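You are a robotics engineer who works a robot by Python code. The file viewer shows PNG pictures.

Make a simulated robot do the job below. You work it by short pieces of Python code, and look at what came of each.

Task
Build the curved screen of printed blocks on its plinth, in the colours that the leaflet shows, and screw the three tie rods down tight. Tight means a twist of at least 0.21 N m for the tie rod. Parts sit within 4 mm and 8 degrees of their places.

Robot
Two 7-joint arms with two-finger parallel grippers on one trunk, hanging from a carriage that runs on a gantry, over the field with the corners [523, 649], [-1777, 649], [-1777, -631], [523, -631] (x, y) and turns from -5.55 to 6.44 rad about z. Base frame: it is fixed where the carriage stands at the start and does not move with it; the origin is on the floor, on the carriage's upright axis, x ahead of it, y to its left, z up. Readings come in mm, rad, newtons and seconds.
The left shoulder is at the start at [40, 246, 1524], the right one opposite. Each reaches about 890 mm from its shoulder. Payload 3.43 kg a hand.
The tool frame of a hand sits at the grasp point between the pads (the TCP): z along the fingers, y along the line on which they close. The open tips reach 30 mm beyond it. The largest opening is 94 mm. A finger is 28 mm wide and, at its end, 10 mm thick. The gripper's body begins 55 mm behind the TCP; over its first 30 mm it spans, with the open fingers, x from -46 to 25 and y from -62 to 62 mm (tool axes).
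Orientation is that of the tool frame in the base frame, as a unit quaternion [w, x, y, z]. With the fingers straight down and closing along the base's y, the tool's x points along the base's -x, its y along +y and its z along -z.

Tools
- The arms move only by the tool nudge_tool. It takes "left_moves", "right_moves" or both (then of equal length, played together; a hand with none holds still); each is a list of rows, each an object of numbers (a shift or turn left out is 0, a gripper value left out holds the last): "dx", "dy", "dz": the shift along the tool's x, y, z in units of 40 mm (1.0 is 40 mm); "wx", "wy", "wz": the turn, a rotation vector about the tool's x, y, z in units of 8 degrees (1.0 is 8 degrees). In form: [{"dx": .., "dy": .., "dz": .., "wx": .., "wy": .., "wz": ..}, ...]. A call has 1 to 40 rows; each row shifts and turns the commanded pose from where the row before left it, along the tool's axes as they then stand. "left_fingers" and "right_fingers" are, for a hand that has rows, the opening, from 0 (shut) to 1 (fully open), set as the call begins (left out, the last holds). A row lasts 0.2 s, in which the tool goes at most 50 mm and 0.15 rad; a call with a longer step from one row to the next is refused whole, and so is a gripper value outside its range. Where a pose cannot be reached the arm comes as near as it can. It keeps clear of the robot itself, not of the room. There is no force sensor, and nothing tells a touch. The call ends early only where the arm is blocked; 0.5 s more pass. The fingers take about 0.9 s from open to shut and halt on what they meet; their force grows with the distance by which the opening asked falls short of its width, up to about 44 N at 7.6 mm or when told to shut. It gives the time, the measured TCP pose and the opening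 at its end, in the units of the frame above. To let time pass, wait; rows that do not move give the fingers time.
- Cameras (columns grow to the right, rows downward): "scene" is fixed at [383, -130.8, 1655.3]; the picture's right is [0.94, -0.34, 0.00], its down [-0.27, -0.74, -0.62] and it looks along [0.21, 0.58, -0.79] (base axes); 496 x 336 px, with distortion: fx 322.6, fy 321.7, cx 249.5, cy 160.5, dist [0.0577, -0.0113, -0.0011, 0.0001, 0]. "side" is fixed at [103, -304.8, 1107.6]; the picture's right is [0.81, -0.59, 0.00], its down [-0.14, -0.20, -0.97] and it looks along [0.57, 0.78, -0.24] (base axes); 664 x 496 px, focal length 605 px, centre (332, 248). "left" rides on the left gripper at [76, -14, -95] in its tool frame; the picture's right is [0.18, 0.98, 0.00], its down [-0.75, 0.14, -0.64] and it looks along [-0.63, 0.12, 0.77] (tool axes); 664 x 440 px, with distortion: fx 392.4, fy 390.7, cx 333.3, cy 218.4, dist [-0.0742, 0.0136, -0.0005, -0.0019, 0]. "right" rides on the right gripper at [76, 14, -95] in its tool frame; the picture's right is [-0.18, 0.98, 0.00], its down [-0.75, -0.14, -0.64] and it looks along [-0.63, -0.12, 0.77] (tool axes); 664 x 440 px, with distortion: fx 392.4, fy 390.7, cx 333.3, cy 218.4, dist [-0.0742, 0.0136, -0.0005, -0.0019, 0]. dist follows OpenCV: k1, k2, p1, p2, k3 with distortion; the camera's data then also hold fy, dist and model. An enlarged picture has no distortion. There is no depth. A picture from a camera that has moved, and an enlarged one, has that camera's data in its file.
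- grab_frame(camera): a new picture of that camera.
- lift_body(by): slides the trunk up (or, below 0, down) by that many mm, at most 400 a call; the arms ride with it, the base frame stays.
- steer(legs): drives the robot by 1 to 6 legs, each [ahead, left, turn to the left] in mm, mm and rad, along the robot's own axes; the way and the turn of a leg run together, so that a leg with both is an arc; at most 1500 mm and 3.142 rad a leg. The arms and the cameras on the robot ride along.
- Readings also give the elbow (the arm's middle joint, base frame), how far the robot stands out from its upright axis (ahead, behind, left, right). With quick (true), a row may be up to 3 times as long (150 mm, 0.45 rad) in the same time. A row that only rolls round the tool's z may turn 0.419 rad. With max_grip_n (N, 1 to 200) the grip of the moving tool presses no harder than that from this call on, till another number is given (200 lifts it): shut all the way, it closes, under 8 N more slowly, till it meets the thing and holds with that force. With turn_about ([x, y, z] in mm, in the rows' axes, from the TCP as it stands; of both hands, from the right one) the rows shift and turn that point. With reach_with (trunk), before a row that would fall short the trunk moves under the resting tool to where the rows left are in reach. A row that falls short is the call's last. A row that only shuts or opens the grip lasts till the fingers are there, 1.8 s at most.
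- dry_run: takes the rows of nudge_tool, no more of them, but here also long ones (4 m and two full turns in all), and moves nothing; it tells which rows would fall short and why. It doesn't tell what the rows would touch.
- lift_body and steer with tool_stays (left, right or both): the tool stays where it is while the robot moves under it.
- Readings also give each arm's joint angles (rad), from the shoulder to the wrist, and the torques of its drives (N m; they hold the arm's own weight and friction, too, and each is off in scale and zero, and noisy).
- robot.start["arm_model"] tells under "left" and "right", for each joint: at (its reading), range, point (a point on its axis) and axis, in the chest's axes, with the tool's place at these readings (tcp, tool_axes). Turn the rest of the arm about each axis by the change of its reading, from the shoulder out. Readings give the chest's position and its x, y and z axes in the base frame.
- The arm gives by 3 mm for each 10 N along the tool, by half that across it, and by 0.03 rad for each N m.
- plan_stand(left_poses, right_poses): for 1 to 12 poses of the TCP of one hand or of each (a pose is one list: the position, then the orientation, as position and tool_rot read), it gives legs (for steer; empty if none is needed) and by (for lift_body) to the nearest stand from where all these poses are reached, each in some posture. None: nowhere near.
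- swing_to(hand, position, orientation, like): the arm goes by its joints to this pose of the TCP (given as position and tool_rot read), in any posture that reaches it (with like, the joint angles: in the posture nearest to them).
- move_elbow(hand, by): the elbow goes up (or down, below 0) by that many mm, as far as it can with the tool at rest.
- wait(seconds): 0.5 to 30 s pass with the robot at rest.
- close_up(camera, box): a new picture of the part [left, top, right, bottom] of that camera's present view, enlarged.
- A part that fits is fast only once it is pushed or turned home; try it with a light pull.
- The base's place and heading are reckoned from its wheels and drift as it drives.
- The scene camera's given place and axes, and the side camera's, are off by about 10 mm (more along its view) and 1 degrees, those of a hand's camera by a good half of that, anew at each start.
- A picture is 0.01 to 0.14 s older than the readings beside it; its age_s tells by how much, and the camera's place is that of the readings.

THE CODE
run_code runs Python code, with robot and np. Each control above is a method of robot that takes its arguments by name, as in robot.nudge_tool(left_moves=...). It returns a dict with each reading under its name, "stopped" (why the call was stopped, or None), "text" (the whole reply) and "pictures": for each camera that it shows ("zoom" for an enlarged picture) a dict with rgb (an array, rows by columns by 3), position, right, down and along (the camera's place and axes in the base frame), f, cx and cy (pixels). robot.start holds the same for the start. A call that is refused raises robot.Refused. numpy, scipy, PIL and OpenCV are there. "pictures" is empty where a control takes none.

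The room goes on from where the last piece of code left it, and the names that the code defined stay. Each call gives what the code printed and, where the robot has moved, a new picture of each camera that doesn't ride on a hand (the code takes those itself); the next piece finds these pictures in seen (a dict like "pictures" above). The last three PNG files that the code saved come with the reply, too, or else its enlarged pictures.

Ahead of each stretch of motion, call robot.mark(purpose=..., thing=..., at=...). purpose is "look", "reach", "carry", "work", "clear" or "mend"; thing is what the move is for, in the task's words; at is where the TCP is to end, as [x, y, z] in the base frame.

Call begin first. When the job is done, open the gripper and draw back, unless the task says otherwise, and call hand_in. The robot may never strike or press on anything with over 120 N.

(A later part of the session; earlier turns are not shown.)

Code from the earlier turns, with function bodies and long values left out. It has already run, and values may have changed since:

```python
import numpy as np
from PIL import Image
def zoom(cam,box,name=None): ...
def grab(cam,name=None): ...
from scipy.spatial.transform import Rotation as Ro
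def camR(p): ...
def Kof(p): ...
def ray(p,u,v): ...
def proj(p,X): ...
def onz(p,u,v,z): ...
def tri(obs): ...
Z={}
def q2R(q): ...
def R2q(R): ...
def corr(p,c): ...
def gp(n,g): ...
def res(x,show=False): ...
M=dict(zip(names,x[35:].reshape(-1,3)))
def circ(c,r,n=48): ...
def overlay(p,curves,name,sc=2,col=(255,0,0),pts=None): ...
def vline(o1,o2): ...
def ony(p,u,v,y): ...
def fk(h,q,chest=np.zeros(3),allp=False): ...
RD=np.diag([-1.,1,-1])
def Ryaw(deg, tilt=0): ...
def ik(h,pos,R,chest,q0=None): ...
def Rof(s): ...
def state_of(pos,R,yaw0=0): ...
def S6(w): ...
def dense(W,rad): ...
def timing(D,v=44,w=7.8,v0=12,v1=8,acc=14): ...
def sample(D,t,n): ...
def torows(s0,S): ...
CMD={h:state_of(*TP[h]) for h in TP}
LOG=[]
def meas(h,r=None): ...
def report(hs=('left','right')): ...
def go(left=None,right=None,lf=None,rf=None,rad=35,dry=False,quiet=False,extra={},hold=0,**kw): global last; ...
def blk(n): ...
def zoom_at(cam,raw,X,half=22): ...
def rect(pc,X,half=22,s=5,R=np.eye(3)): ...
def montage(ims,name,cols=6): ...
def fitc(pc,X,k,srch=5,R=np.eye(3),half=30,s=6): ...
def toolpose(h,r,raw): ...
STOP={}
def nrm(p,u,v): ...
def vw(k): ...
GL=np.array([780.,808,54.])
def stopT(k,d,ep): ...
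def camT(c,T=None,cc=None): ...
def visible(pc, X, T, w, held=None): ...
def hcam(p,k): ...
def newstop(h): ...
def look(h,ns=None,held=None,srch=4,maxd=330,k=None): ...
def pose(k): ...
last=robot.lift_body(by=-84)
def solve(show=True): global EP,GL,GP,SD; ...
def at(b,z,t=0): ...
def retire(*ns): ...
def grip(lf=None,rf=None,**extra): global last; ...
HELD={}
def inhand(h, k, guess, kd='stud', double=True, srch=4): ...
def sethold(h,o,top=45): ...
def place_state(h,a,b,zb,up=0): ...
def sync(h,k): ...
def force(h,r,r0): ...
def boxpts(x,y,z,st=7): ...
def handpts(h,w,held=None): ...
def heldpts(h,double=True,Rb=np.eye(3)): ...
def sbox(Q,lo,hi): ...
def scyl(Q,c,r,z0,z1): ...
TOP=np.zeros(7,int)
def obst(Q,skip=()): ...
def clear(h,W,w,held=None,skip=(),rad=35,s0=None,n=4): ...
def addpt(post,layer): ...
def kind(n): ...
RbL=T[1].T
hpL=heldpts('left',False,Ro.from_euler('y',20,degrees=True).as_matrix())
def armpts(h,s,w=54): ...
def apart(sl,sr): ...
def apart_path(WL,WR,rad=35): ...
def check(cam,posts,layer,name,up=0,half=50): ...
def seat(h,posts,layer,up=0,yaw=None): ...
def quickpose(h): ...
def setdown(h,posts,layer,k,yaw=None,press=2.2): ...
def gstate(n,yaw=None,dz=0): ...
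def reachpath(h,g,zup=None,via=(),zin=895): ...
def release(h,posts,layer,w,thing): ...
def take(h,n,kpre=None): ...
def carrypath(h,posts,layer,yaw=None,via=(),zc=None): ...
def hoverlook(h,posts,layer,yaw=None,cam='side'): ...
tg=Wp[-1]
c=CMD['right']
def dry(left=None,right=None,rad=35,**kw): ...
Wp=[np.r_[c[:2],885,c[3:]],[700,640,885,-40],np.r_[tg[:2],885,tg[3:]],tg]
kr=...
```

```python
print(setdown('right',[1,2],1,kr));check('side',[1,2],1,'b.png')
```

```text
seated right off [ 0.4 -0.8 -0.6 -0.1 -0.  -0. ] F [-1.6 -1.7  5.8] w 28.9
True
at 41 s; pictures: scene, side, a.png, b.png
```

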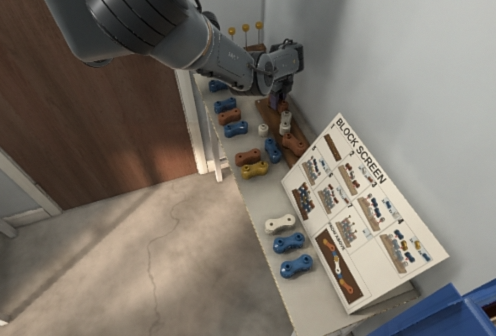

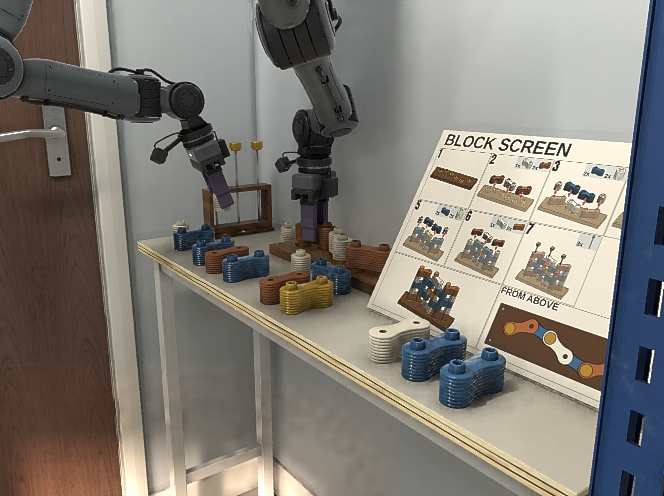

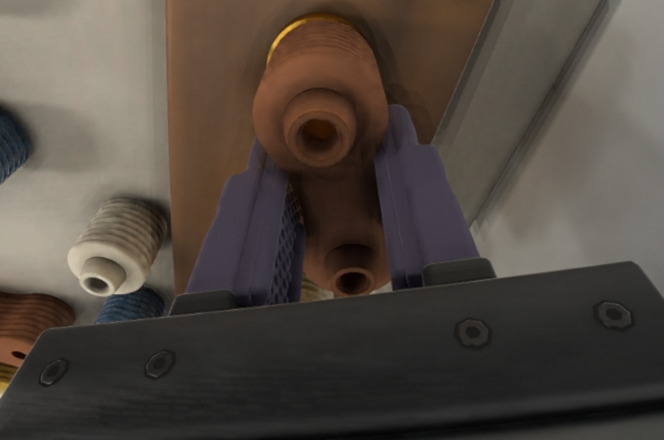

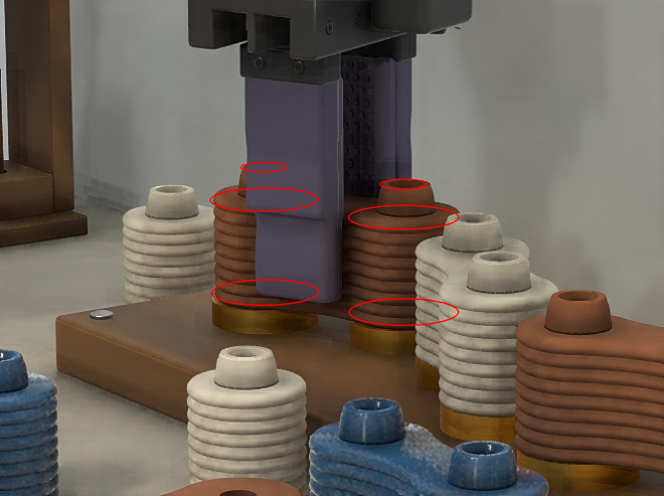

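```python
g=gstate('S2',0);c=CMD['right'];Wp=[np.r_[c[:2],892,c[3:]],[705,635,892,-25],np.r_[g[:2],885,g[3:]],g]
TOP[1]=TOP[2]=1
if clear('right',Wp,54,skip=['S2'],rad=25,n=6)>3 and apart_path(None,Wp)>25 and dry(right=Wp,rad=25):
    release('right',[1,2],1,54,'second orange block of the first layer')
    robot.mark(purpose='reach',thing='round white block for post 6',at=list(g[:3]))
    go(right=Wp,rad=25);kr,i1=look('right');solve(False);print(pose(kr)-gstate('S2',0));montage(i1,'c.png');Image.fromarray(Z[kr]['rgb']).save('a.png')
```

```text
clear right plinth 7@0.92, table 7@1.00, post1 8@0.19, B4a 10@1.00, post2 12@0.00, wall 20@0.00
 hands apart [ 66.  56.  47.  52.  91. 119. 133. 133.]
  right at [783.2  672.6  844.9  -66.17   0.     0.  ] err [ 2.06  0.55  1.3  -0.19  0.    0.  ] w 54.1 tq [ 15.99 -10.21   2.34   8.08   0.06  -0.13   0.02]
  t 41.5 chest [347.9, 560.2, 1439.6] stopped None
13 rows
  right at [691.6  583.5  817.4   -0.23   0.11  -0.  ] err [ 0.74 -1.55 -0.43 -0.23  0.11 -0.  ] w 54.1 tq [11.34 -6.16  3.04  7.87  0.04 -0.01  0.06]
  t 44.5 chest [348.0, 560.1, 1439.2] stopped None
R_20 B4a[-0.1 -1.1] S2[-0.3 -1. ]
chi2 135.7 obs 155 levels [781.06 809.34  54.04]
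[ 0.47 -1.08 -0.83 -0.11  0.07  0.01]
at 45 s; pictures: scene, side, c.png, a.png
```

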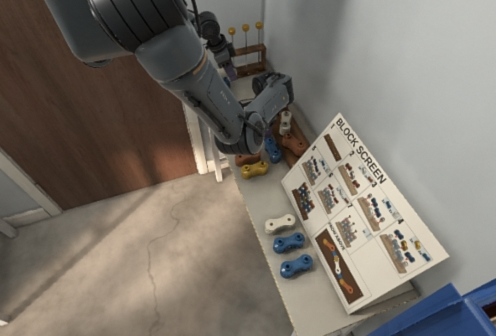

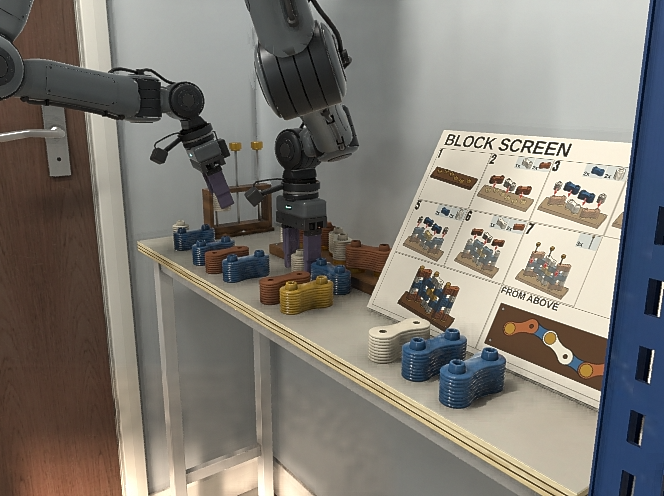

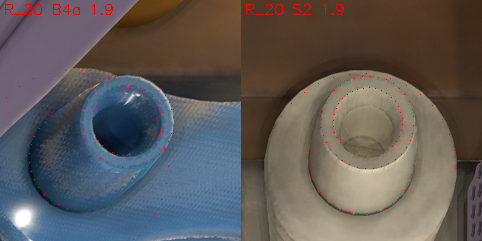

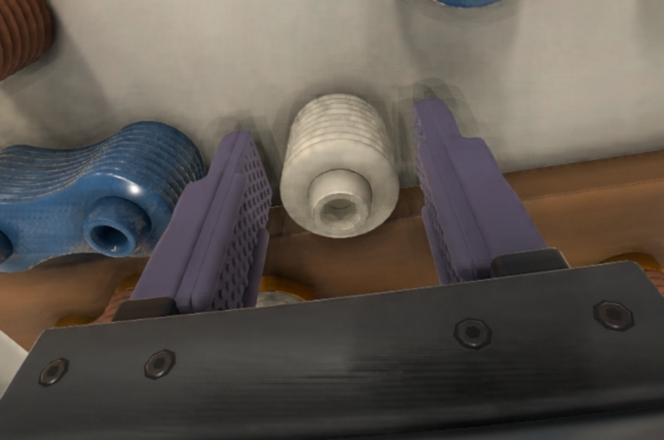

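```python
i2=take('right','S2',kr);montage(i2,'c.png');print(last['right_joint angles'],last['right_elbow'])
HELD['left']['tilt']=20
tl=seat('left',[1],2,20,-35);tr=seat('right',[6],2,20,-50);print(tl,tr)
WLp=[[690,790,925,-20,20,0],np.r_[tl[:2],925,tl[3:]],tl]
c=CMD['right'];WRp=[np.r_[c[0]-2,c[1],905,c[3:]],[715,500,925,-30],np.r_[tr[:2],925,tr[3:]],tr]
clear('left',WLp,35,hpL);clear('right',WRp,35,heldpts('right',False));apart_path(WLp,WRp);dry(WLp,WRp)
clear('left',[tl-[0,0,20,0,0,0]],50,s0=tl);clear('right',[tr-[0,0,20,0,0,0]],50,s0=tr)
```

```text
right at [691.2  583.5  817.6   -0.23   0.11  -0.  ] err [ 0.34 -1.55 -0.23 -0.23  0.11 -0.  ] w 34.9 tq [12.35 -6.34  2.81  7.8   0.06 -0.05  0.03]
  t 45.5 chest [347.9, 560.1, 1439.2] stopped None
 in hand right [ 0.35 -0.05 -8.77]
 held right {'c': array([ 0.35, -0.05, 36.23]), 'ang': 0}
[0.344, 0.058, -0.939, 1.18, -0.951, -1.19, 1.824] [523.3, 320.1, 1124.2]
[767.37 697.29 905.65 -35.    20.     0.  ] [766.91 442.43 901.57 -50.     0.     0.  ]
 clear left post1 14@1.00, post2 27@1.00, B2b 55@0.00, B1b 58@0.00
 clear right plinth 3@0.00, table 5@0.00, post6 14@1.00, B4a 18@0.00
 hands apart [128. 120. 120. 117. 120. 111. 111. 111.]
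 clear left post1 11@1.00, post2 19@1.00, plinth 49@1.00, post3 50@1.00
 clear right post6 9@1.00, leaflet 22@0.00, post5 23@1.00, wall 30@0.00
at 46 s; pictures: scene, side, c.png
```

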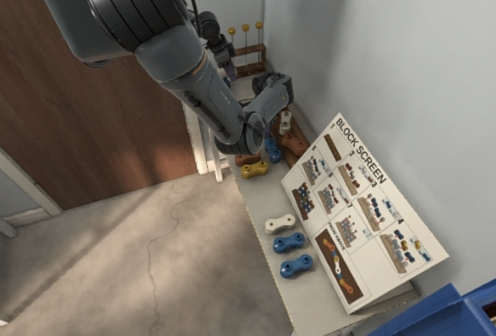

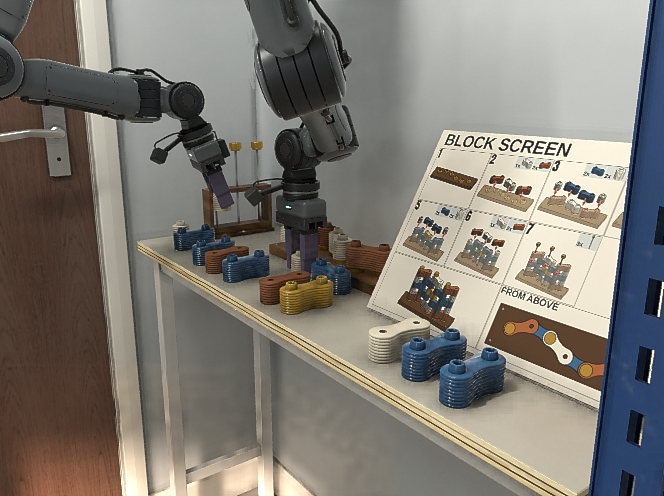

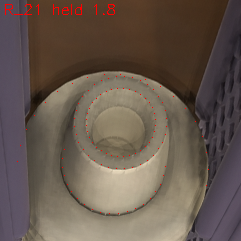

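```python
def simik(h,q,S,chest,Wj=np.ones(7),k0=0,qn=None):
    q=np.array(q,float);out=[];p0,R0_=fk(h,q,chest);off=S[0][:3]-p0
    for s in S[1:]:
        for it in range(2):
            p,R,pts,ax=fk(h,q,chest,True);J=np.vstack([np.cross(ax,(p-pts)/1000).T,ax.T]);e=np.r_[(s[:3]-off-p)/1000,Ro.from_matrix(Rof(s)@R.T).as_rotvec()]
            Jp=(J*Wj).T@np.linalg.inv((J*Wj)@J.T+1e-7*np.eye(6));q=q+Jp@e
        out.append(q.copy())
    return np.array(out)
with np.printoptions(precision=2):
  for h in('right','left'):
    prev=None
    for cm,r in LOG:
        if prev is not None and np.linalg.norm(cm[h][:3]-prev[0][h][:3])>50:
            ch=np.array(r['chest position']);a=state_of(np.array(prev[1][h+'_position']),q2R(prev[1][h+'_tool_rot']));b=cm[h]
            q=simik(h,prev[1][h+'_joint angles'],np.linspace(a,b,40),ch)[-1];print(h,b[:4].round(),'\n  real',np.array(r[h+'_joint angles']),r[h+'_elbow'],'\n  sim ',q)
        prev=(cm,r)
```

```text
right [602. 313. 817.  -9.] 
  real [-0.48 -0.02 -0.    1.8   0.08 -1.32  0.08] [262.2, 319.1, 1125.9] 
  sim  [  0.8  -27.91   2.28 -24.98 -23.39 -59.32  56.24]
right [756. 467. 865. -66.] 
  real [ 0.04 -0.05 -0.47  1.47  0.59 -1.52  1.04] [431.0, 342.9, 1105.4] 
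  sim  [ 0.05 -0.08 -0.48  1.44  0.76 -1.51  0.87]
right [602. 550. 818.   5.] 
  real [-0.15  0.11 -0.83  1.58  0.2  -1.39  0.55] [358.6, 299.1, 1100.8] 
  sim  [-0.15  0.12 -0.83  1.58  0.17 -1.39  0.58]
right [781. 672. 866. -66.] 
  real [ 0.56 -0.26 -0.79  0.75 -0.75 -1.24  2.68] [575.9, 420.7, 1176.7] 
  sim  [ 0.34 -0.45 -0.59  0.82  0.62 -1.3   1.26]
right [691. 585. 818.   0.] 
  real [ 0.34  0.06 -0.94  1.18 -0.95 -1.19  1.82] [522.4, 323.8, 1129.7] 
  sim  [ 0.55  0.08 -1.24  1.13 -1.09 -0.95  2.18]
left [658. 817. 817.  -5.] 
  real [-0.32  0.    0.03  1.69 -0.03 -1.37 -0.09] [312.1, 806.7, 1109.8] 
  sim  [ 57.08 -15.41 -60.62 -24.37 -20.38  62.73 -48.03]
left [ 769.  569.  864. -118.] 
  real [ 0.23 -0.05 -0.5   1.26 -0.66 -1.46 -0.9 ] [488.9, 773.4, 1118.0] 
  sim  [ 0.24 -0.05 -0.51  1.25 -0.69 -1.46 -0.87]
left [834. 665. 881.   0.] 
  real [ 0.07  0.02 -0.46  1.48  0.3  -1.21  0.17] [437.9, 802.1, 1104.6] 
  sim  [ 0.05 -0.02 -0.43  1.48  0.39 -1.18  0.04]
left [839. 666. 819.   0.] 
  real [ 0.1  -0.03 -0.41  1.25  0.23 -1.02  0.19] [449.1, 784.2, 1109.3] 
  sim  [ 0.1  -0.02 -0.41  1.26  0.24 -1.02  0.19]
left [650. 820. 905. -12.] 
  real [-0.54 -0.18  0.26  2.08 -0.42 -1.18 -0.12] [243.0, 753.0, 1138.5] 
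  sim  [-0.55 -0.06  0.21  2.07 -0.49 -1.15  0.07]
at 46 s; pictures: none, as the robot has not moved
```

```python
def armclear(h,W,rad=35):
    D=dense([CMD[h]]+list(W),rad);S=np.vstack([CMD[h],sample(D,timing(D),30)]);ch=np.array(last['chest position'])
    Q=simik(h,last[h+'_joint angles'],S,ch);best={}
    for q in Q[::3].tolist()+[Q[-1]]:
        pts=fk(h,q,ch,True)[2];A=np.vstack([np.linspace(pts[3],pts[4],8),np.linspace(pts[4],pts[5],3)])
        for k,d in obst(A).items():best[k]=min(best.get(k,1e9),d.min()-52)
    b=sorted(best.items(),key=lambda z:z[1])
    with np.printoptions(precision=2):print(' arm',h,', '.join('%s %.0f'%z for z in b[:3]),'end q',Q[-1])
    return b[0][1]
a=armclear('right',WRp+[tr-[0,0,20,0,0,0]]);b=armclear('left',WLp)
if min(a,b)>15:
    robot.mark(purpose='carry',thing='two round white blocks of the second layer',at=list(seat('left',[1],2,0,-35)[:3]))
    go(WLp,WRp)
    kl,i1=look('left',held=20,maxd=260);kr,i2=look('right',held=20,maxd=260);solve(False)
    dl=pose(kl)-seat('left',[1],2,20,-35);dr=pose(kr)-seat('right',[6],2,20,-50);print(dl,dr)
    check('side',[1],2,'a.png',20+dl[2]);check('side',[6],2,'b.png',20+dr[2])
    o,i3=inhand('left',kl,(np.array([-5.8,0,-2.9]),RbL),double=False);montage(i1+i2+i3,'c.png')
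```

```text
arm right leaflet 23, wall 50, post4 119 end q [ 0.17  0.01 -0.19  1.39 -1.21 -1.52  2.27]
 arm left wall 105, K1 119, K2 155 end q [-0.18 -0.07 -0.06  1.78 -0.41 -1.29 -0.16]
11 rows
  left at [766.2  697.6  906.6  -35.08  19.77  -0.09] err [-1.17  0.31  0.95 -0.08 -0.23 -0.09] w 34.9 tq [ 6.98 -3.25 -0.36 10.15 -0.29  0.29 -0.12]
  right at [768.7  444.2  902.5  -49.69  -0.1    0.05] err [ 1.79  1.77  0.93  0.31 -0.1   0.05] w 34.9 tq [10.89 -4.49 -0.62  9.02 -0.04 -0.13 -0.04]
  t 48.2 chest [347.9, 560.1, 1439.6] stopped None
L_22 S3[0.7 0.7] S3_1[-0.1  0.5] S4_1[-0.4  0.1]
R_23 
chi2 137.5 obs 158 levels [781.   809.29  54.05]
[-0.49  0.07  0.79 -0.04 -0.18  0.01] [ 0.77  1.78  1.02  0.37 -0.12 -0.  ]
 in hand left [-8.06  0.3  -2.08]
at 48 s; pictures: scene, side, a.png, b.png, c.png
```

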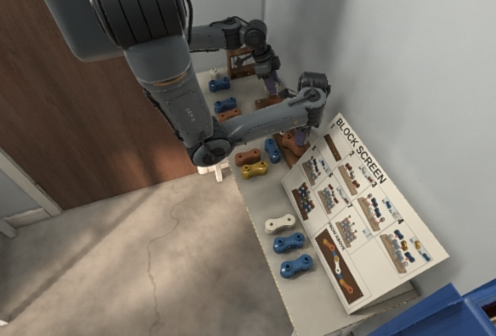

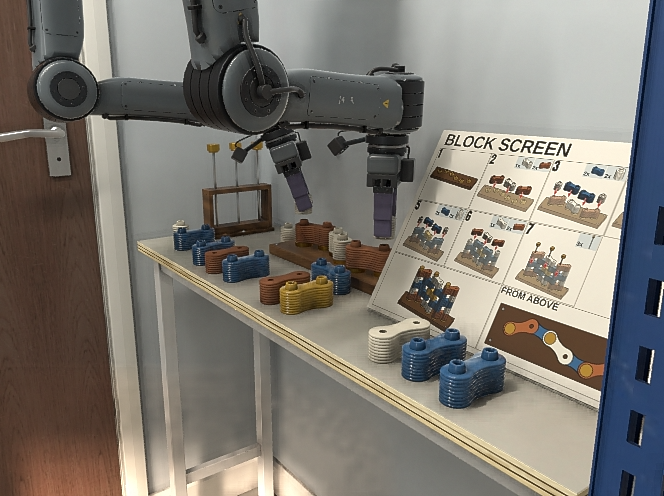

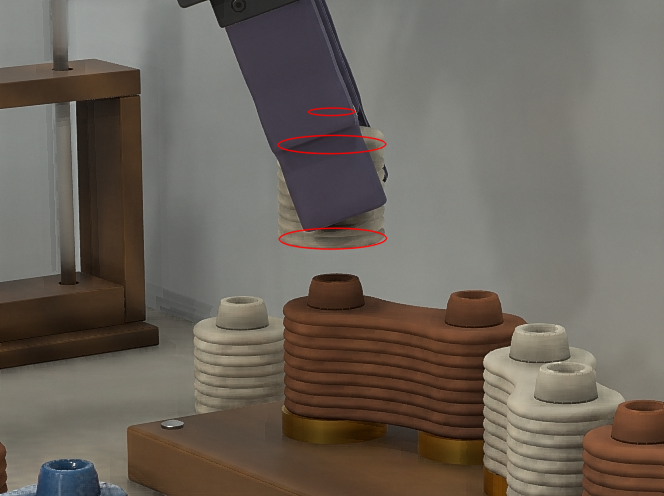

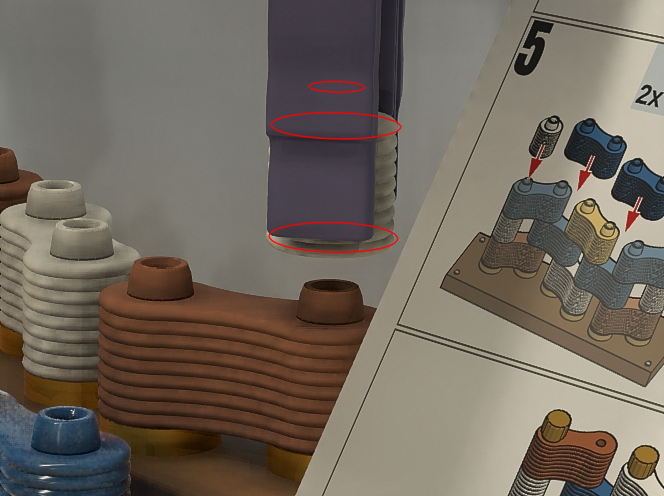

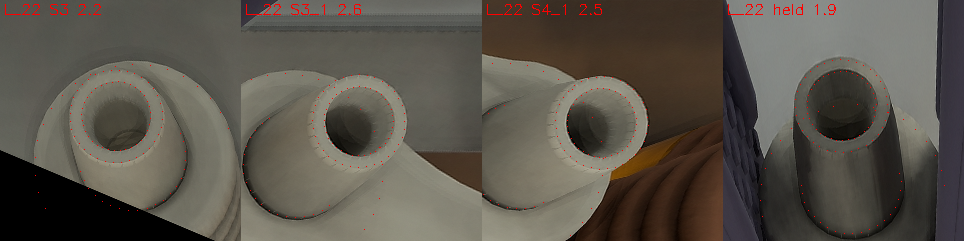

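```python
HELD['left']['c']=np.array([9.5,.2,37.5])
def setdown2(jobs,press=2.2):
    W={};TG={};r0=last
    for h,(posts,layer,k,yaw) in jobs.items():
        sync(h,k);tg=seat(h,posts,layer,0,yaw);t1=tg.copy();t1[2]+=12;W[h]=[t1,tg-[0,0,press,0,0,0]];TG[h]=tg
    go(**W,v=8,v0=6,v1=4,rad=4,quiet=True);ok=True
    for h in jobs:
        s,raw=quickpose(h)
        with np.printoptions(precision=1):print(' seated',h,'off',s-TG[h],'F',force(h,last,r0),'w',last[h+'_width'])
        ok&=abs(s[2]-TG[h][2])<1.6
    return ok
print(setdown2({'left':([1],2,kl,-35),'right':([6],2,kr,-50)}));check('side',[1],2,'a.png');check('side',[6],2,'b.png');print(last['right_joint angles'])
```

```text
seated left off [-0.1  0.4  0.5 -0.1  0.1 -0.1] F [-3.1 -0.8  7. ] w 34.9
 seated right off [ 0.4  0.1 -0.9 -0.2  0.1 -0. ] F [-4.4  2.5  8.2] w 34.9
True
[0.093, -0.007, -0.183, 1.47, -0.871, -1.557, 1.934]
at 49 s; pictures: scene, side, a.png, b.png
```

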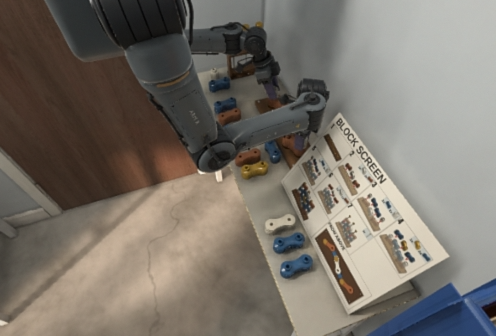

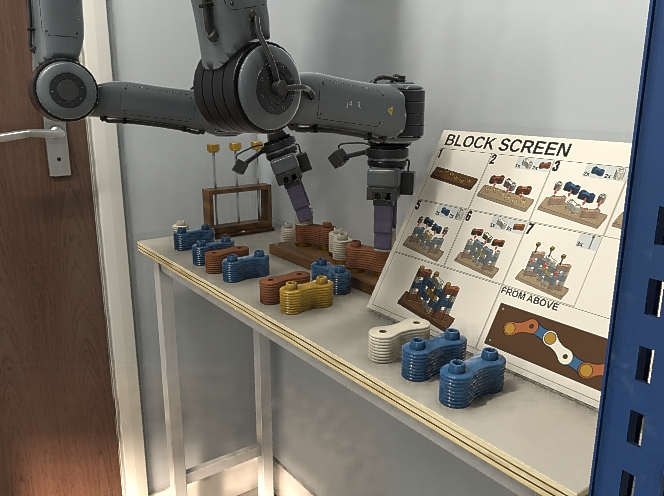

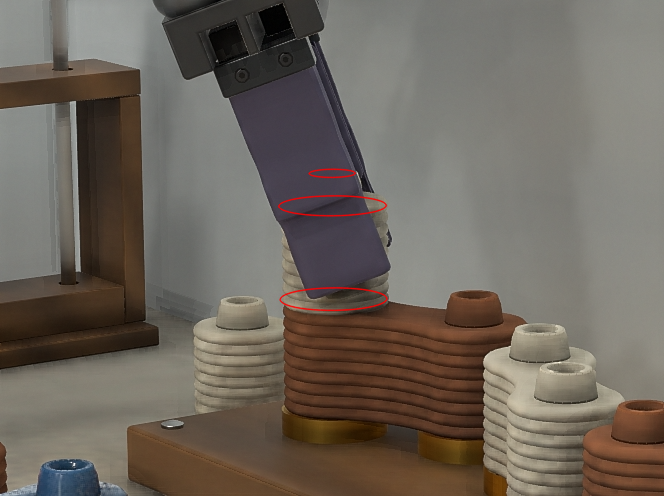

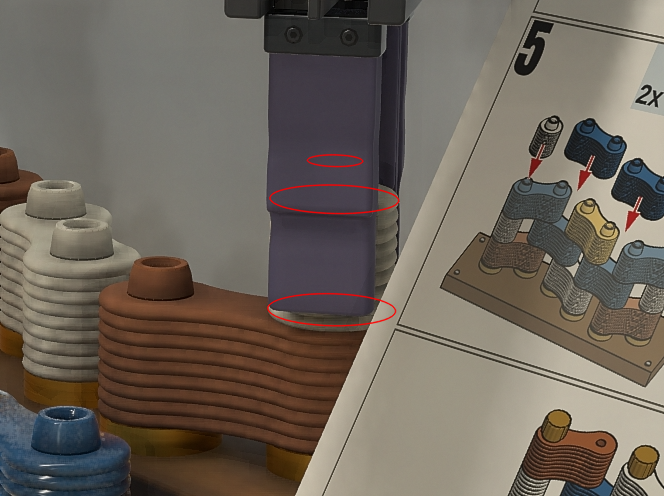

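```python
gl=gstate('B2');gr=gstate('B4',dz=16.5);gr[0]-=1;print(gl,gr)
cl=CMD['left'];cr=CMD['right'];TOP[1]=TOP[6]=2
WLp=[np.r_[cl[0]-8,cl[1]+5,945,cl[3:]],[650,745,935,-5,5,0],np.r_[gl[:2],895,gl[3:]],gl]
WRp=[np.r_[cr[:2],938,cr[3:]],np.r_[gr[:2],925,gr[3:]],gr+[0,0,42,0,0,0]]
a=clear('left',WLp,48,skip=['B2']);b=clear('right',WRp,48,skip=['B4'],rad=25);clear('right',[gr],39,s0=WRp[-1],skip=['B4']);d=apart_path(WLp,WRp);armclear('right',WRp);print(dry(WLp,WRp,rad=25))
```

```text
[601.12 757.08 818.     4.03   0.     0.  ] [685.61 487.36 834.5  -91.05   0.     0.  ]
 clear left OC1b 5@1.00, post1 6@0.10, table 7@1.00, OC1a 9@1.00
 clear right post6 6@0.00, post5 7@1.00, leaflet 22@0.00, wall 30@0.00
 clear right plinth 1@1.00, post5 6@0.67, OC2b 14@0.67, post6 20@1.00
 hands apart [112. 110. 108. 111. 118. 120. 117. 117.]
 arm right leaflet 35, wall 51, post6 133 end q [-0.1   0.04 -0.39  1.68 -0.61 -1.57  2.6 ]
True
at 49 s; pictures: scene, side
```

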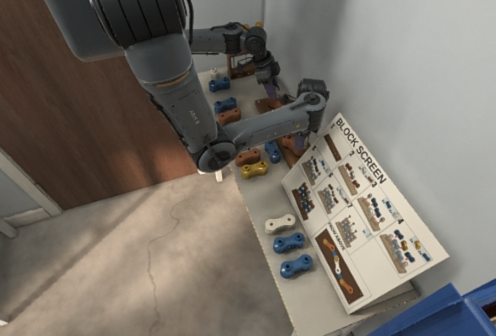

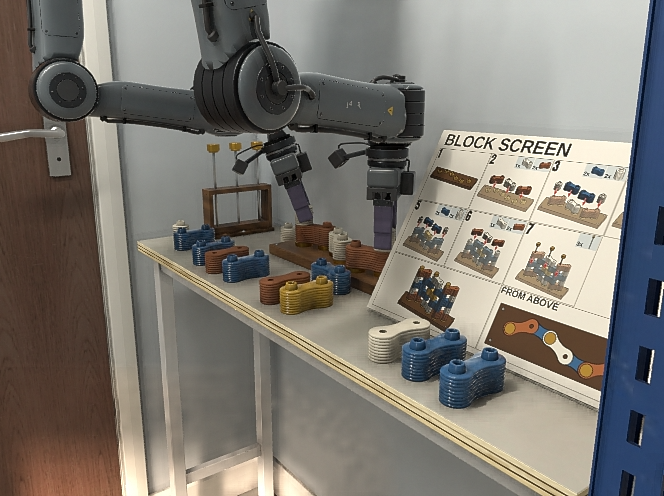

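```python
robot.mark(purpose='clear',thing='two round white blocks of the second layer',at=list(WLp[0][:3]))
grip(48,48);addpt(1,2);addpt(6,2)
robot.mark(purpose='reach',thing='two blue blocks of the second layer',at=list(gl[:3]))
go(WLp,WRp,rad=25)
kl,i1=look('left',maxd=260);kr,i2=look('right',maxd=260);solve(False);print(pose(kl)-gstate('B2'),pose(kr)-gstate('B4',dz=16.5));montage(i1+i2,'c.png')
Image.fromarray(Z[kl]['rgb']).save('a.png');Image.fromarray(Z[kr]['rgb']).save('b.png')
```

```text
left at [768.3  696.7  881.3  -35.02  20.01  -0.15] err [ 0.57 -0.13 -0.28 -0.02  0.01 -0.15] w 47.7 tq [ 6.86 -2.28  0.27  9.22 -0.18  0.41 -0.1 ]
  right at [766.9  442.5  878.9  -50.31   0.1   -0.05] err [-0.06  0.03 -0.49 -0.31  0.1  -0.05] w 47.9 tq [10.87 -3.34  0.12  8.6   0.06 -0.05  0.03]
  t 50.3 chest [348.0, 560.1, 1439.5] stopped None
11 rows
  left at [600.8  757.3  818.1    4.13   0.35  -0.1 ] err [-0.32  0.22  0.1   0.1   0.35 -0.1 ] w 47.7 tq [ 0.5  -0.28  0.84  9.29 -0.15 -0.04 -0.09]
  right at [685.   486.8  875.7  -91.13   0.16  -0.  ] err [-0.61 -0.56 -0.8  -0.09  0.16 -0.  ] w 47.9 tq [ 6.54 -4.49  0.01  8.84  0.03 -0.19 -0.02]
  t 53.0 chest [348.0, 560.2, 1439.2] stopped None
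L_26 B2a[ 0.1 -0.2] OC1a[-0.2 -1.6]
R_27 B4b[0.4 0.6] OC2a[0.5 0.2] OC2b[ 0.3 -0.1] S5_1[-0.1  0.9]
chi2 141.2 obs 164 levels [781.04 809.35  54.04]
[-0.19  0.16 -0.87 -0.03  0.39 -0.16] [-1.13 -1.3  40.96 -0.06  0.18 -0.11]
at 53 s; pictures: scene, side, c.png, a.png, b.png
```

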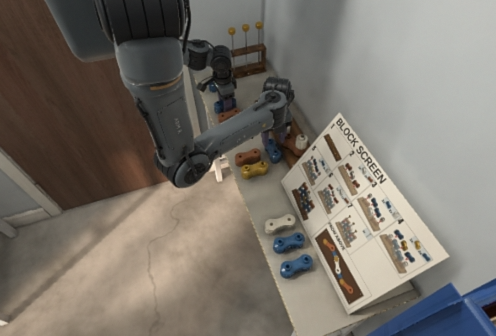

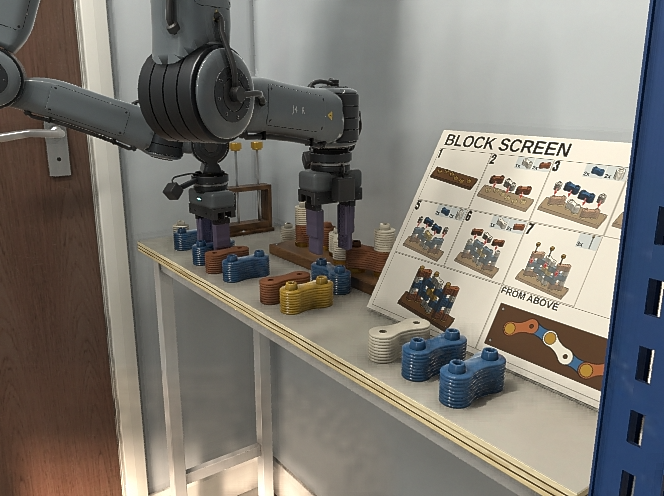

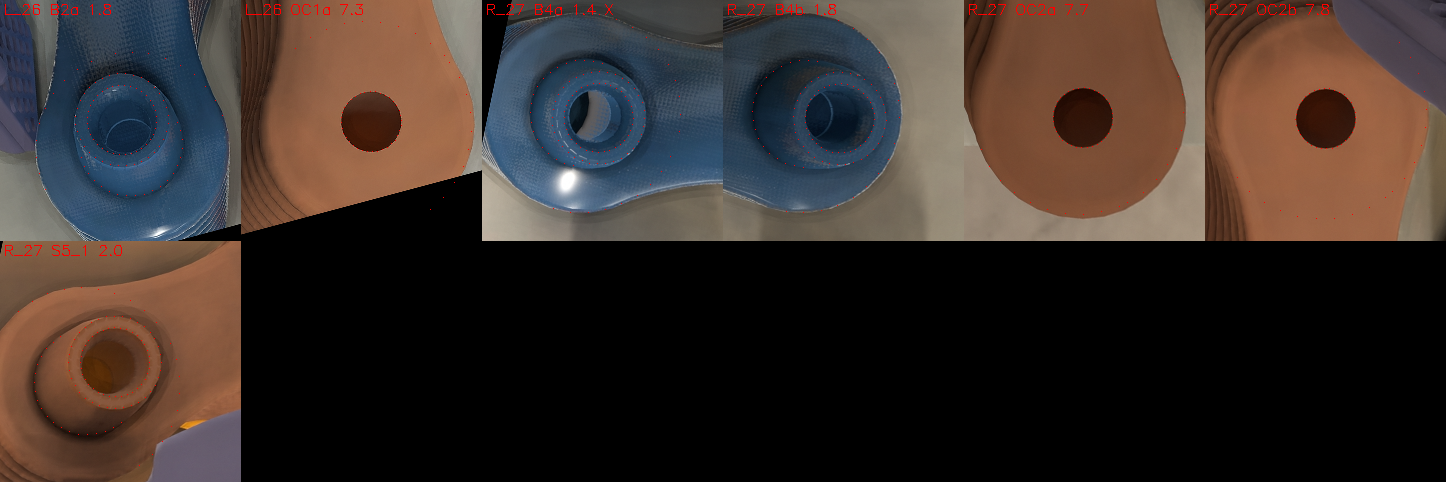

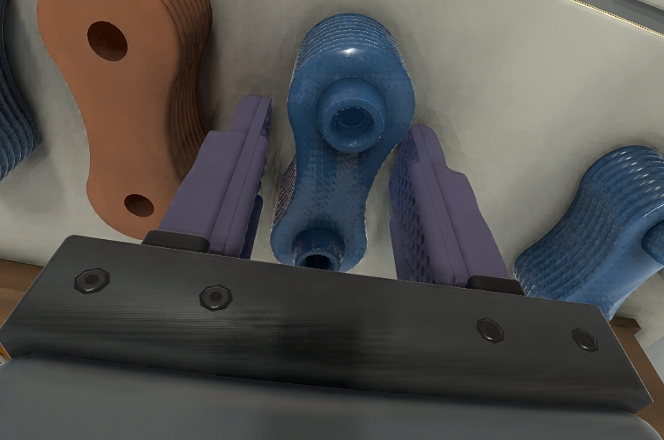

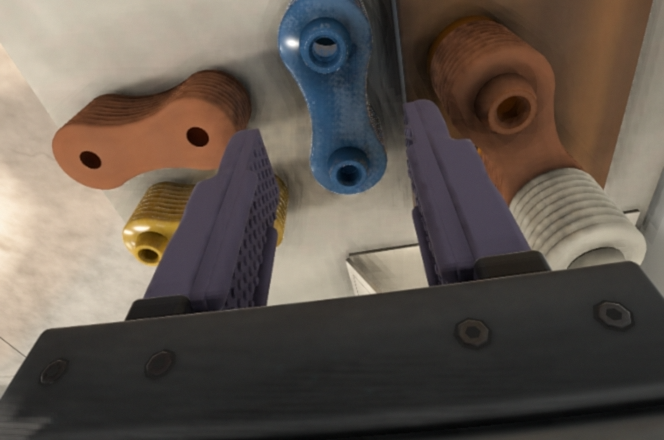

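```python
def take2(jobs):
    info={}
    for h,(n,kpre) in jobs.items():
        ns=[m for m in(n,n+'a',n+'b') if m in M];info[h]=(len(ns)==2,kind(ns[0]));retire(*ns)
    grip(**{h[0]+'f':0 for h in jobs});ims=[]
    for h,(n,kpre) in jobs.items():
        double,kd=info[h];top=45 if kd=='stud' else 36;k=newstop(h)
        if kpre is not None:T=STOP[k]['T'];T[0][2]=pose(kpre)[2]*.75+T[0][2]*.25
        s=pose(k);o,i2=inhand(h,k,(np.array([0,0,s[2]-GL[0]-top]),RD),kd,double);ims+=i2
        if double and (abs(o[0][0]-o[1][0]-54.1)>1.2 or abs(o[0][1]-o[1][1])>.8):print(' far end doubtful: using the near end');o[1]=o[0]-[54.1,0,0]
        if double:o[1][0]=o[1][0]*.3+(o[0][0]-54.1)*.7
        sethold(h,o,top);HELD[h].update(zg=s[2],double=double,kd=kd,top=top);sync(h,k);del STOP[k];Image.fromarray(Z[k]['rgb']).save('a.png' if h=='left' else 'b.png')
    montage(ims,'c.png')
sync('right',kr);gr=gstate('B4',dz=16.5);gr[0]-=.7
go(right=[gr+[0,0,25,0,0,0],gr],rf=39,v=9,v0=7,v1=5,rad=10)
kr,i2=look('right',maxd=260);solve(False);print(pose(kr)-gstate('B4',dz=16.5))
take2({'left':('B2',kl),'right':('B4',kr)})
```

```text
5 rows
  right at [685.2  489.7  834.6  -91.13   0.16  -0.  ] err [-0.84  2.31  0.06 -0.13  0.16 -0.  ] w 38.7 tq [ 7.82 -3.22  0.54  8.88  0.16  0.03  0.05]
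  t 54.4 chest [347.0, 559.7, 1440.5] stopped None
R_28 B4a[-0.1 -0.2] B4b[-0.2 -0.6] OC2a[-1.  -0.6] OC2b[-0.7 -0.8] S5_1[ 0.  -0.8]
chi2 143.9 obs 169 levels [781.04 809.36  54.05]
[-1.55  1.   -0.08 -0.09  0.2  -0.04]
  left at [600.9  757.3  818.     4.01   0.34   0.01] err [-0.22  0.22  0.   -0.02  0.34  0.01] w 28.8 tq [ 0.94  0.28  0.81  8.6  -0.02  0.06 -0.03]
  right at [687.7  488.9  834.3  -91.13   0.09   0.4 ] err [ 1.66  1.51 -0.24 -0.13  0.09  0.4 ] w 24.9 tq [ 7.68 -4.09  0.57  8.93  0.08 -0.21  0.03]
  t 55.3 chest [347.0, 559.7, 1440.5] stopped None
 in hand left [26.8  -0.   -8.86] [-27.15  -0.05  -8.86]
 held left {'c': array([-0.23, -0.03, 36.14]), 'ang': np.float64(0.05299765347552849)}
 in hand right [26.55 -0.1   8.53] [-27.75  -0.15   8.53]
 held right {'c': array([-0.53, -0.13, 53.53]), 'ang': np.float64(0.05289490697535383)}
at 55 s; pictures: scene, side, a.png, b.png, c.png
```

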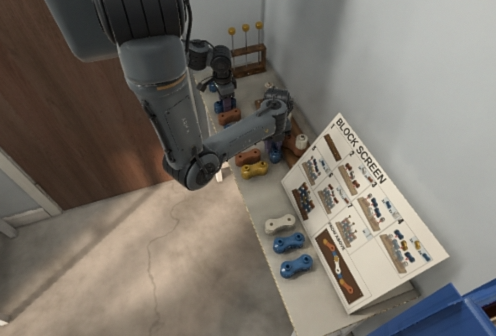

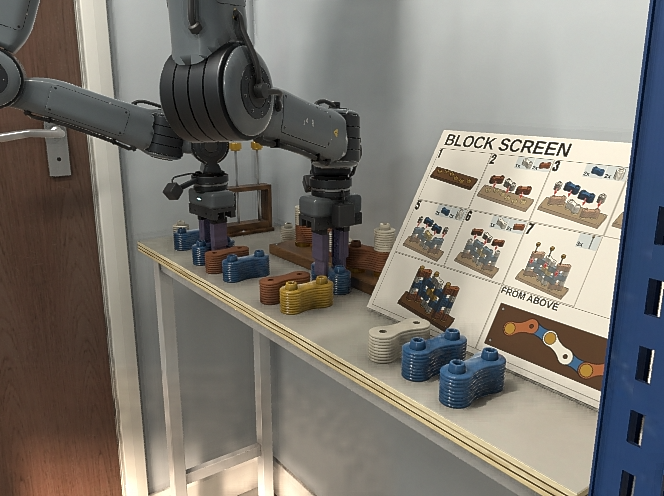

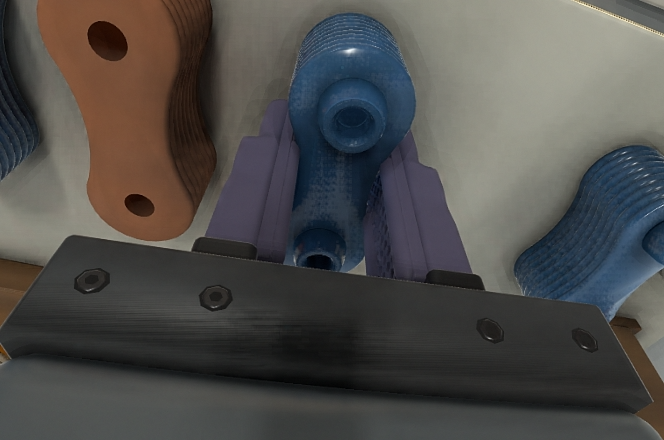

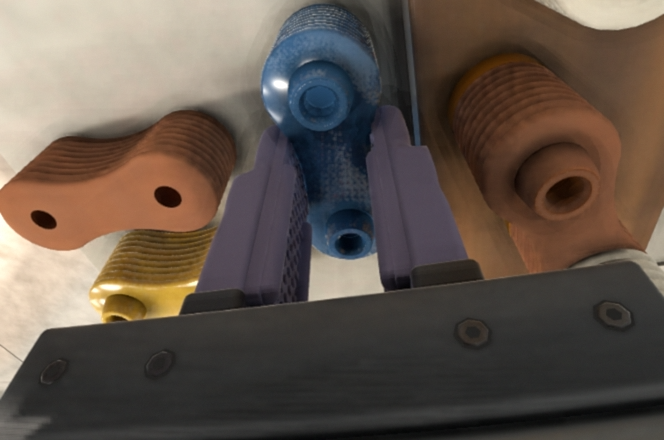

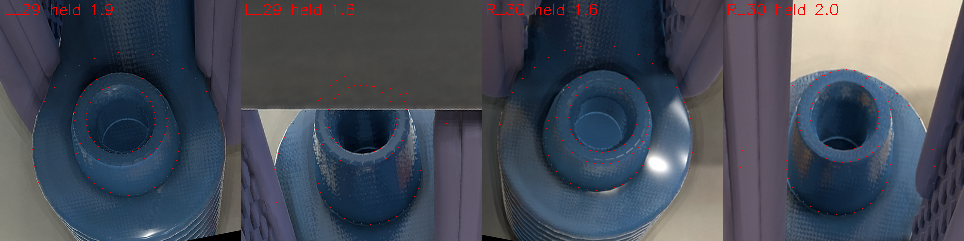

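```python
tg=seat('right',[4,5],2,20);c=CMD['right']
Wp=[np.r_[c[0]-2,c[1],tg[2]+16,c[3:]],np.r_[tg[:2],tg[2]+18,tg[3:]],tg]
clear('right',Wp,25,heldpts('right'),rad=22,n=6);armclear('right',Wp)
if dry(right=Wp,rad=22):
    robot.mark(purpose='carry',thing='blue block of the second layer, posts 4 and 5',at=list(seat('right',[4,5],2)[:3]))
    go(right=Wp,rad=22,v=32);print(last['right_joint angles']);kr,i1=hoverlook('right',[4,5],2)
    o,i2=inhand('right',kr,(HELD['right']['c']-[0,0,45],RD));montage(i2+i1,'c.png')
```

```text
clear right table 5@0.00, plinth 5@0.00, post5 11@0.00, post4 14@1.00, post6 18@0.83, OC2b 22@0.06
 arm right wall 70, leaflet 101, post6 108 end q [ 0.06 -0.08 -0.38  1.58 -0.5  -1.68  2.66]
7 rows
  right at [ 748.4   519.5   919.8  -101.77   -0.28   -0.38] err [-2.15  0.52  0.91  0.09 -0.28 -0.38] w 24.4 tq [11.   -6.07 -0.41  9.27  0.13 -0.01 -0.04]
  t 57.2 chest [346.9, 559.8, 1440.6] stopped None
[0.045, -0.065, -0.398, 1.602, -0.442, -1.67, 2.62]
R_31 
chi2 143.9 obs 169 levels [781.04 809.36  54.05]
 hover off [-1.3 -0.6  0.7  0.1 -0.3 -0.4]
 in hand right [26.62  0.07  8.53] [-27.58  -0.18   8.53]
at 57 s; pictures: scene, side, a.png, b.png, c.png
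```

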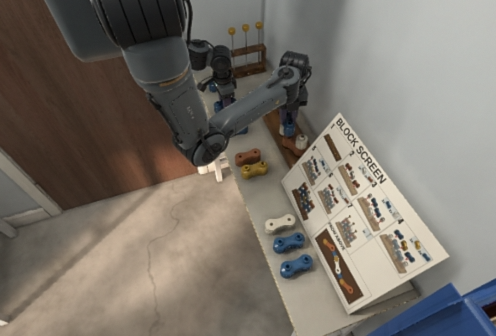

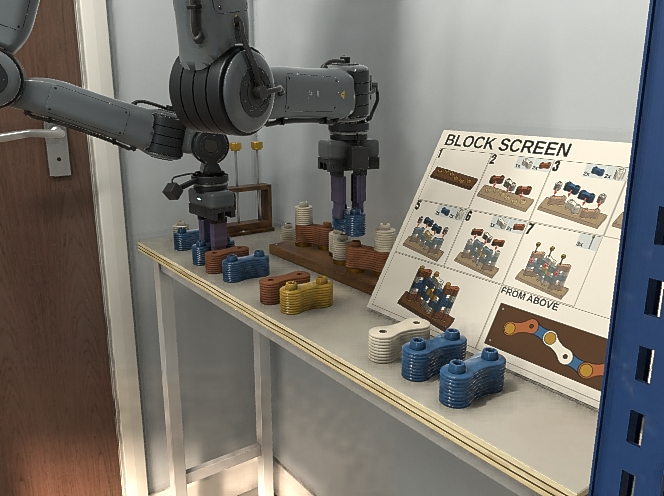

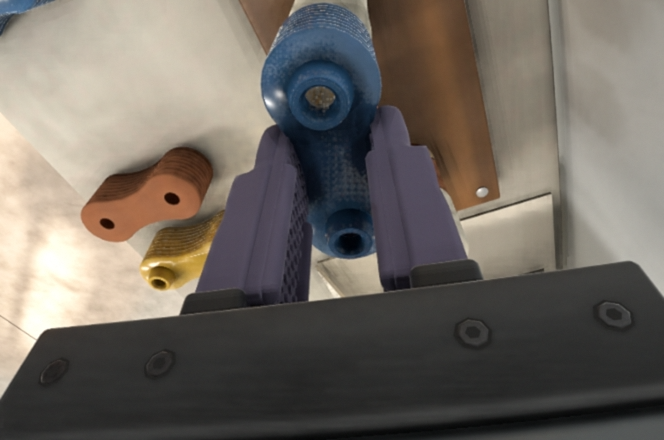

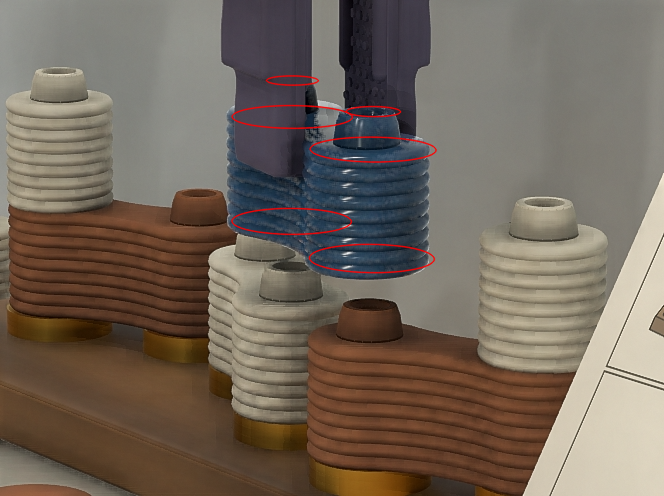

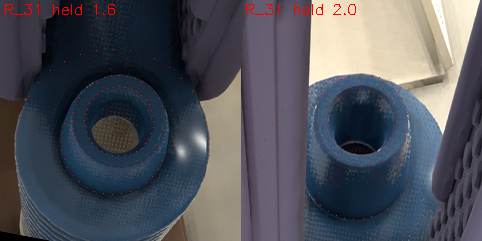

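```python
ok=setdown2({'right':([4,5],2,kr,None)});check('side',[4,5],2,'b.png')
TOP[4]=TOP[5]=2
g=gstate('Y');c=CMD['right'];WRp=[np.r_[c[:2],945,c[3:]],[650,455,930,-40],np.r_[g[:2],895,g[3:]],g]
tl=seat('left',[2,3],2,20);c=CMD['left'];WLp=[np.r_[c[:2],915,c[3:]],[700,700,950,-50],np.r_[tl[:2],950,tl[3:]],tl]
clear('right',WRp,46,skip=['Y']);clear('left',WLp,29,heldpts('left'));apart_path(WLp,WRp);armclear('left',WLp);armclear('right',WRp);print(dry(WLp,WRp))
```

```text
seated right off [ 0.   1.2  0.3 -0.3  0.   0.2] F [-2.  -1.9  4.8] w 24.4
 clear right OC2b 2@1.00, OC2a 4@1.00, table 7@1.00, post4 8@0.00
 clear left table 5@0.00, post2 14@1.00, post3 14@1.00, OC1b 15@0.00
 hands apart [127.  81.  64.  95. 114. 119. 121. 121.]
 arm left wall 32, K1 146, post1 148 end q [ 0.17 -0.08 -0.3   1.41 -0.67 -1.6  -0.8 ]
 arm right wall 70, leaflet 108, Ya 132 end q [-0.13  0.39 -0.62  1.7  -0.87 -1.26  1.58]
True
at 58 s; pictures: scene, side, b.png
```

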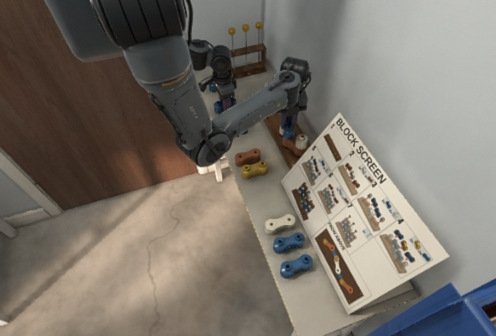

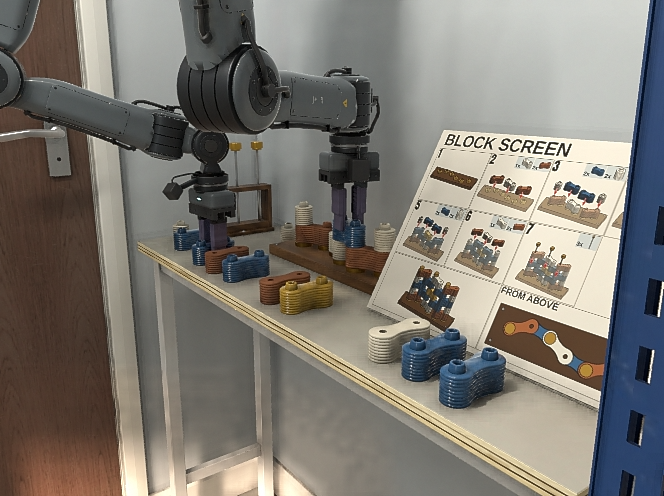

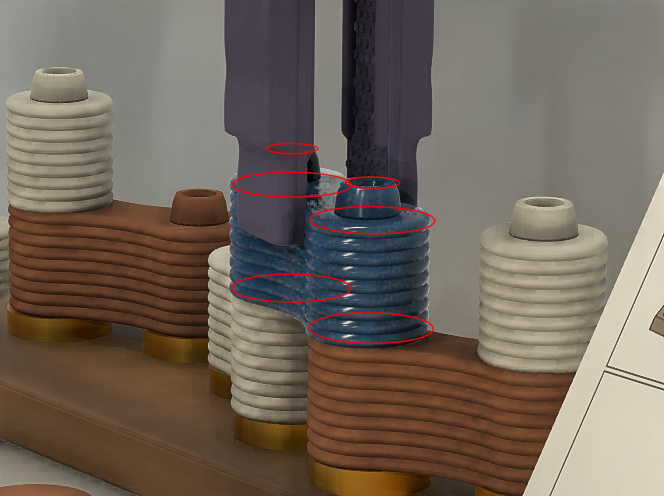

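```python
g=gstate('Y',dz=2);WRp[-1]=g;clear('right',WRp,42,skip=['Y'])
release('right',[4,5],2,42,'blue block of the second layer')
robot.mark(purpose='carry',thing='blue block of the second layer, posts 2 and 3 (right hand reaches for the yellow block)',at=list(seat('left',[2,3],2)[:3]))
go(WLp,WRp)
kr,i2=look('right',maxd=260);kl,i1=hoverlook('left',[2,3],2);print(pose(kr)-gstate('Y',dz=2));montage(i1+i2,'c.png')
```

```text
clear right OC2b 5@1.00, post4 7@0.00, OC2a 7@1.00, post5 7@0.00
  right at [ 749.7   521.1   896.3  -102.18    0.11    0.23] err [-0.85  2.12 -0.39 -0.33  0.11  0.23] w 42.4 tq [10.31 -5.44 -0.48  9.25  0.13 -0.01  0.05]
  t 58.8 chest [347.0, 559.7, 1440.5] stopped None
19 rows
  left at [ 786.2   619.9   901.2  -101.93    0.02    0.16] err [-1.13  0.8  -0.3   0.12  0.02  0.16] w 28.8 tq [13.43 -5.97  0.63 10.02 -0.11 -0.1  -0.07]
  right at [599.8  432.4  820.1   -2.98  -0.34   0.12] err [-0.8   1.37  0.06 -0.23 -0.34  0.12] w 42.4 tq [ 4.31  0.84  2.24  8.   -0.01 -0.02  0.03]
  t 63.6 chest [347.0, 559.7, 1440.7] stopped None
R_33 OC2a[-0.3 -0.6] Ya[-0.1 -0.6] Yb[-0.2 -0.6]
L_34 
chi2 145.5 obs 172 levels [781.03 809.34  54.06]
 hover off [-0.4  1.3 -0.5  0.1  0.1  0.1]
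[-1.48  2.42 -0.23 -0.2  -0.35  0.12]
at 64 s; pictures: scene, side, a.png, b.png, c.png
```

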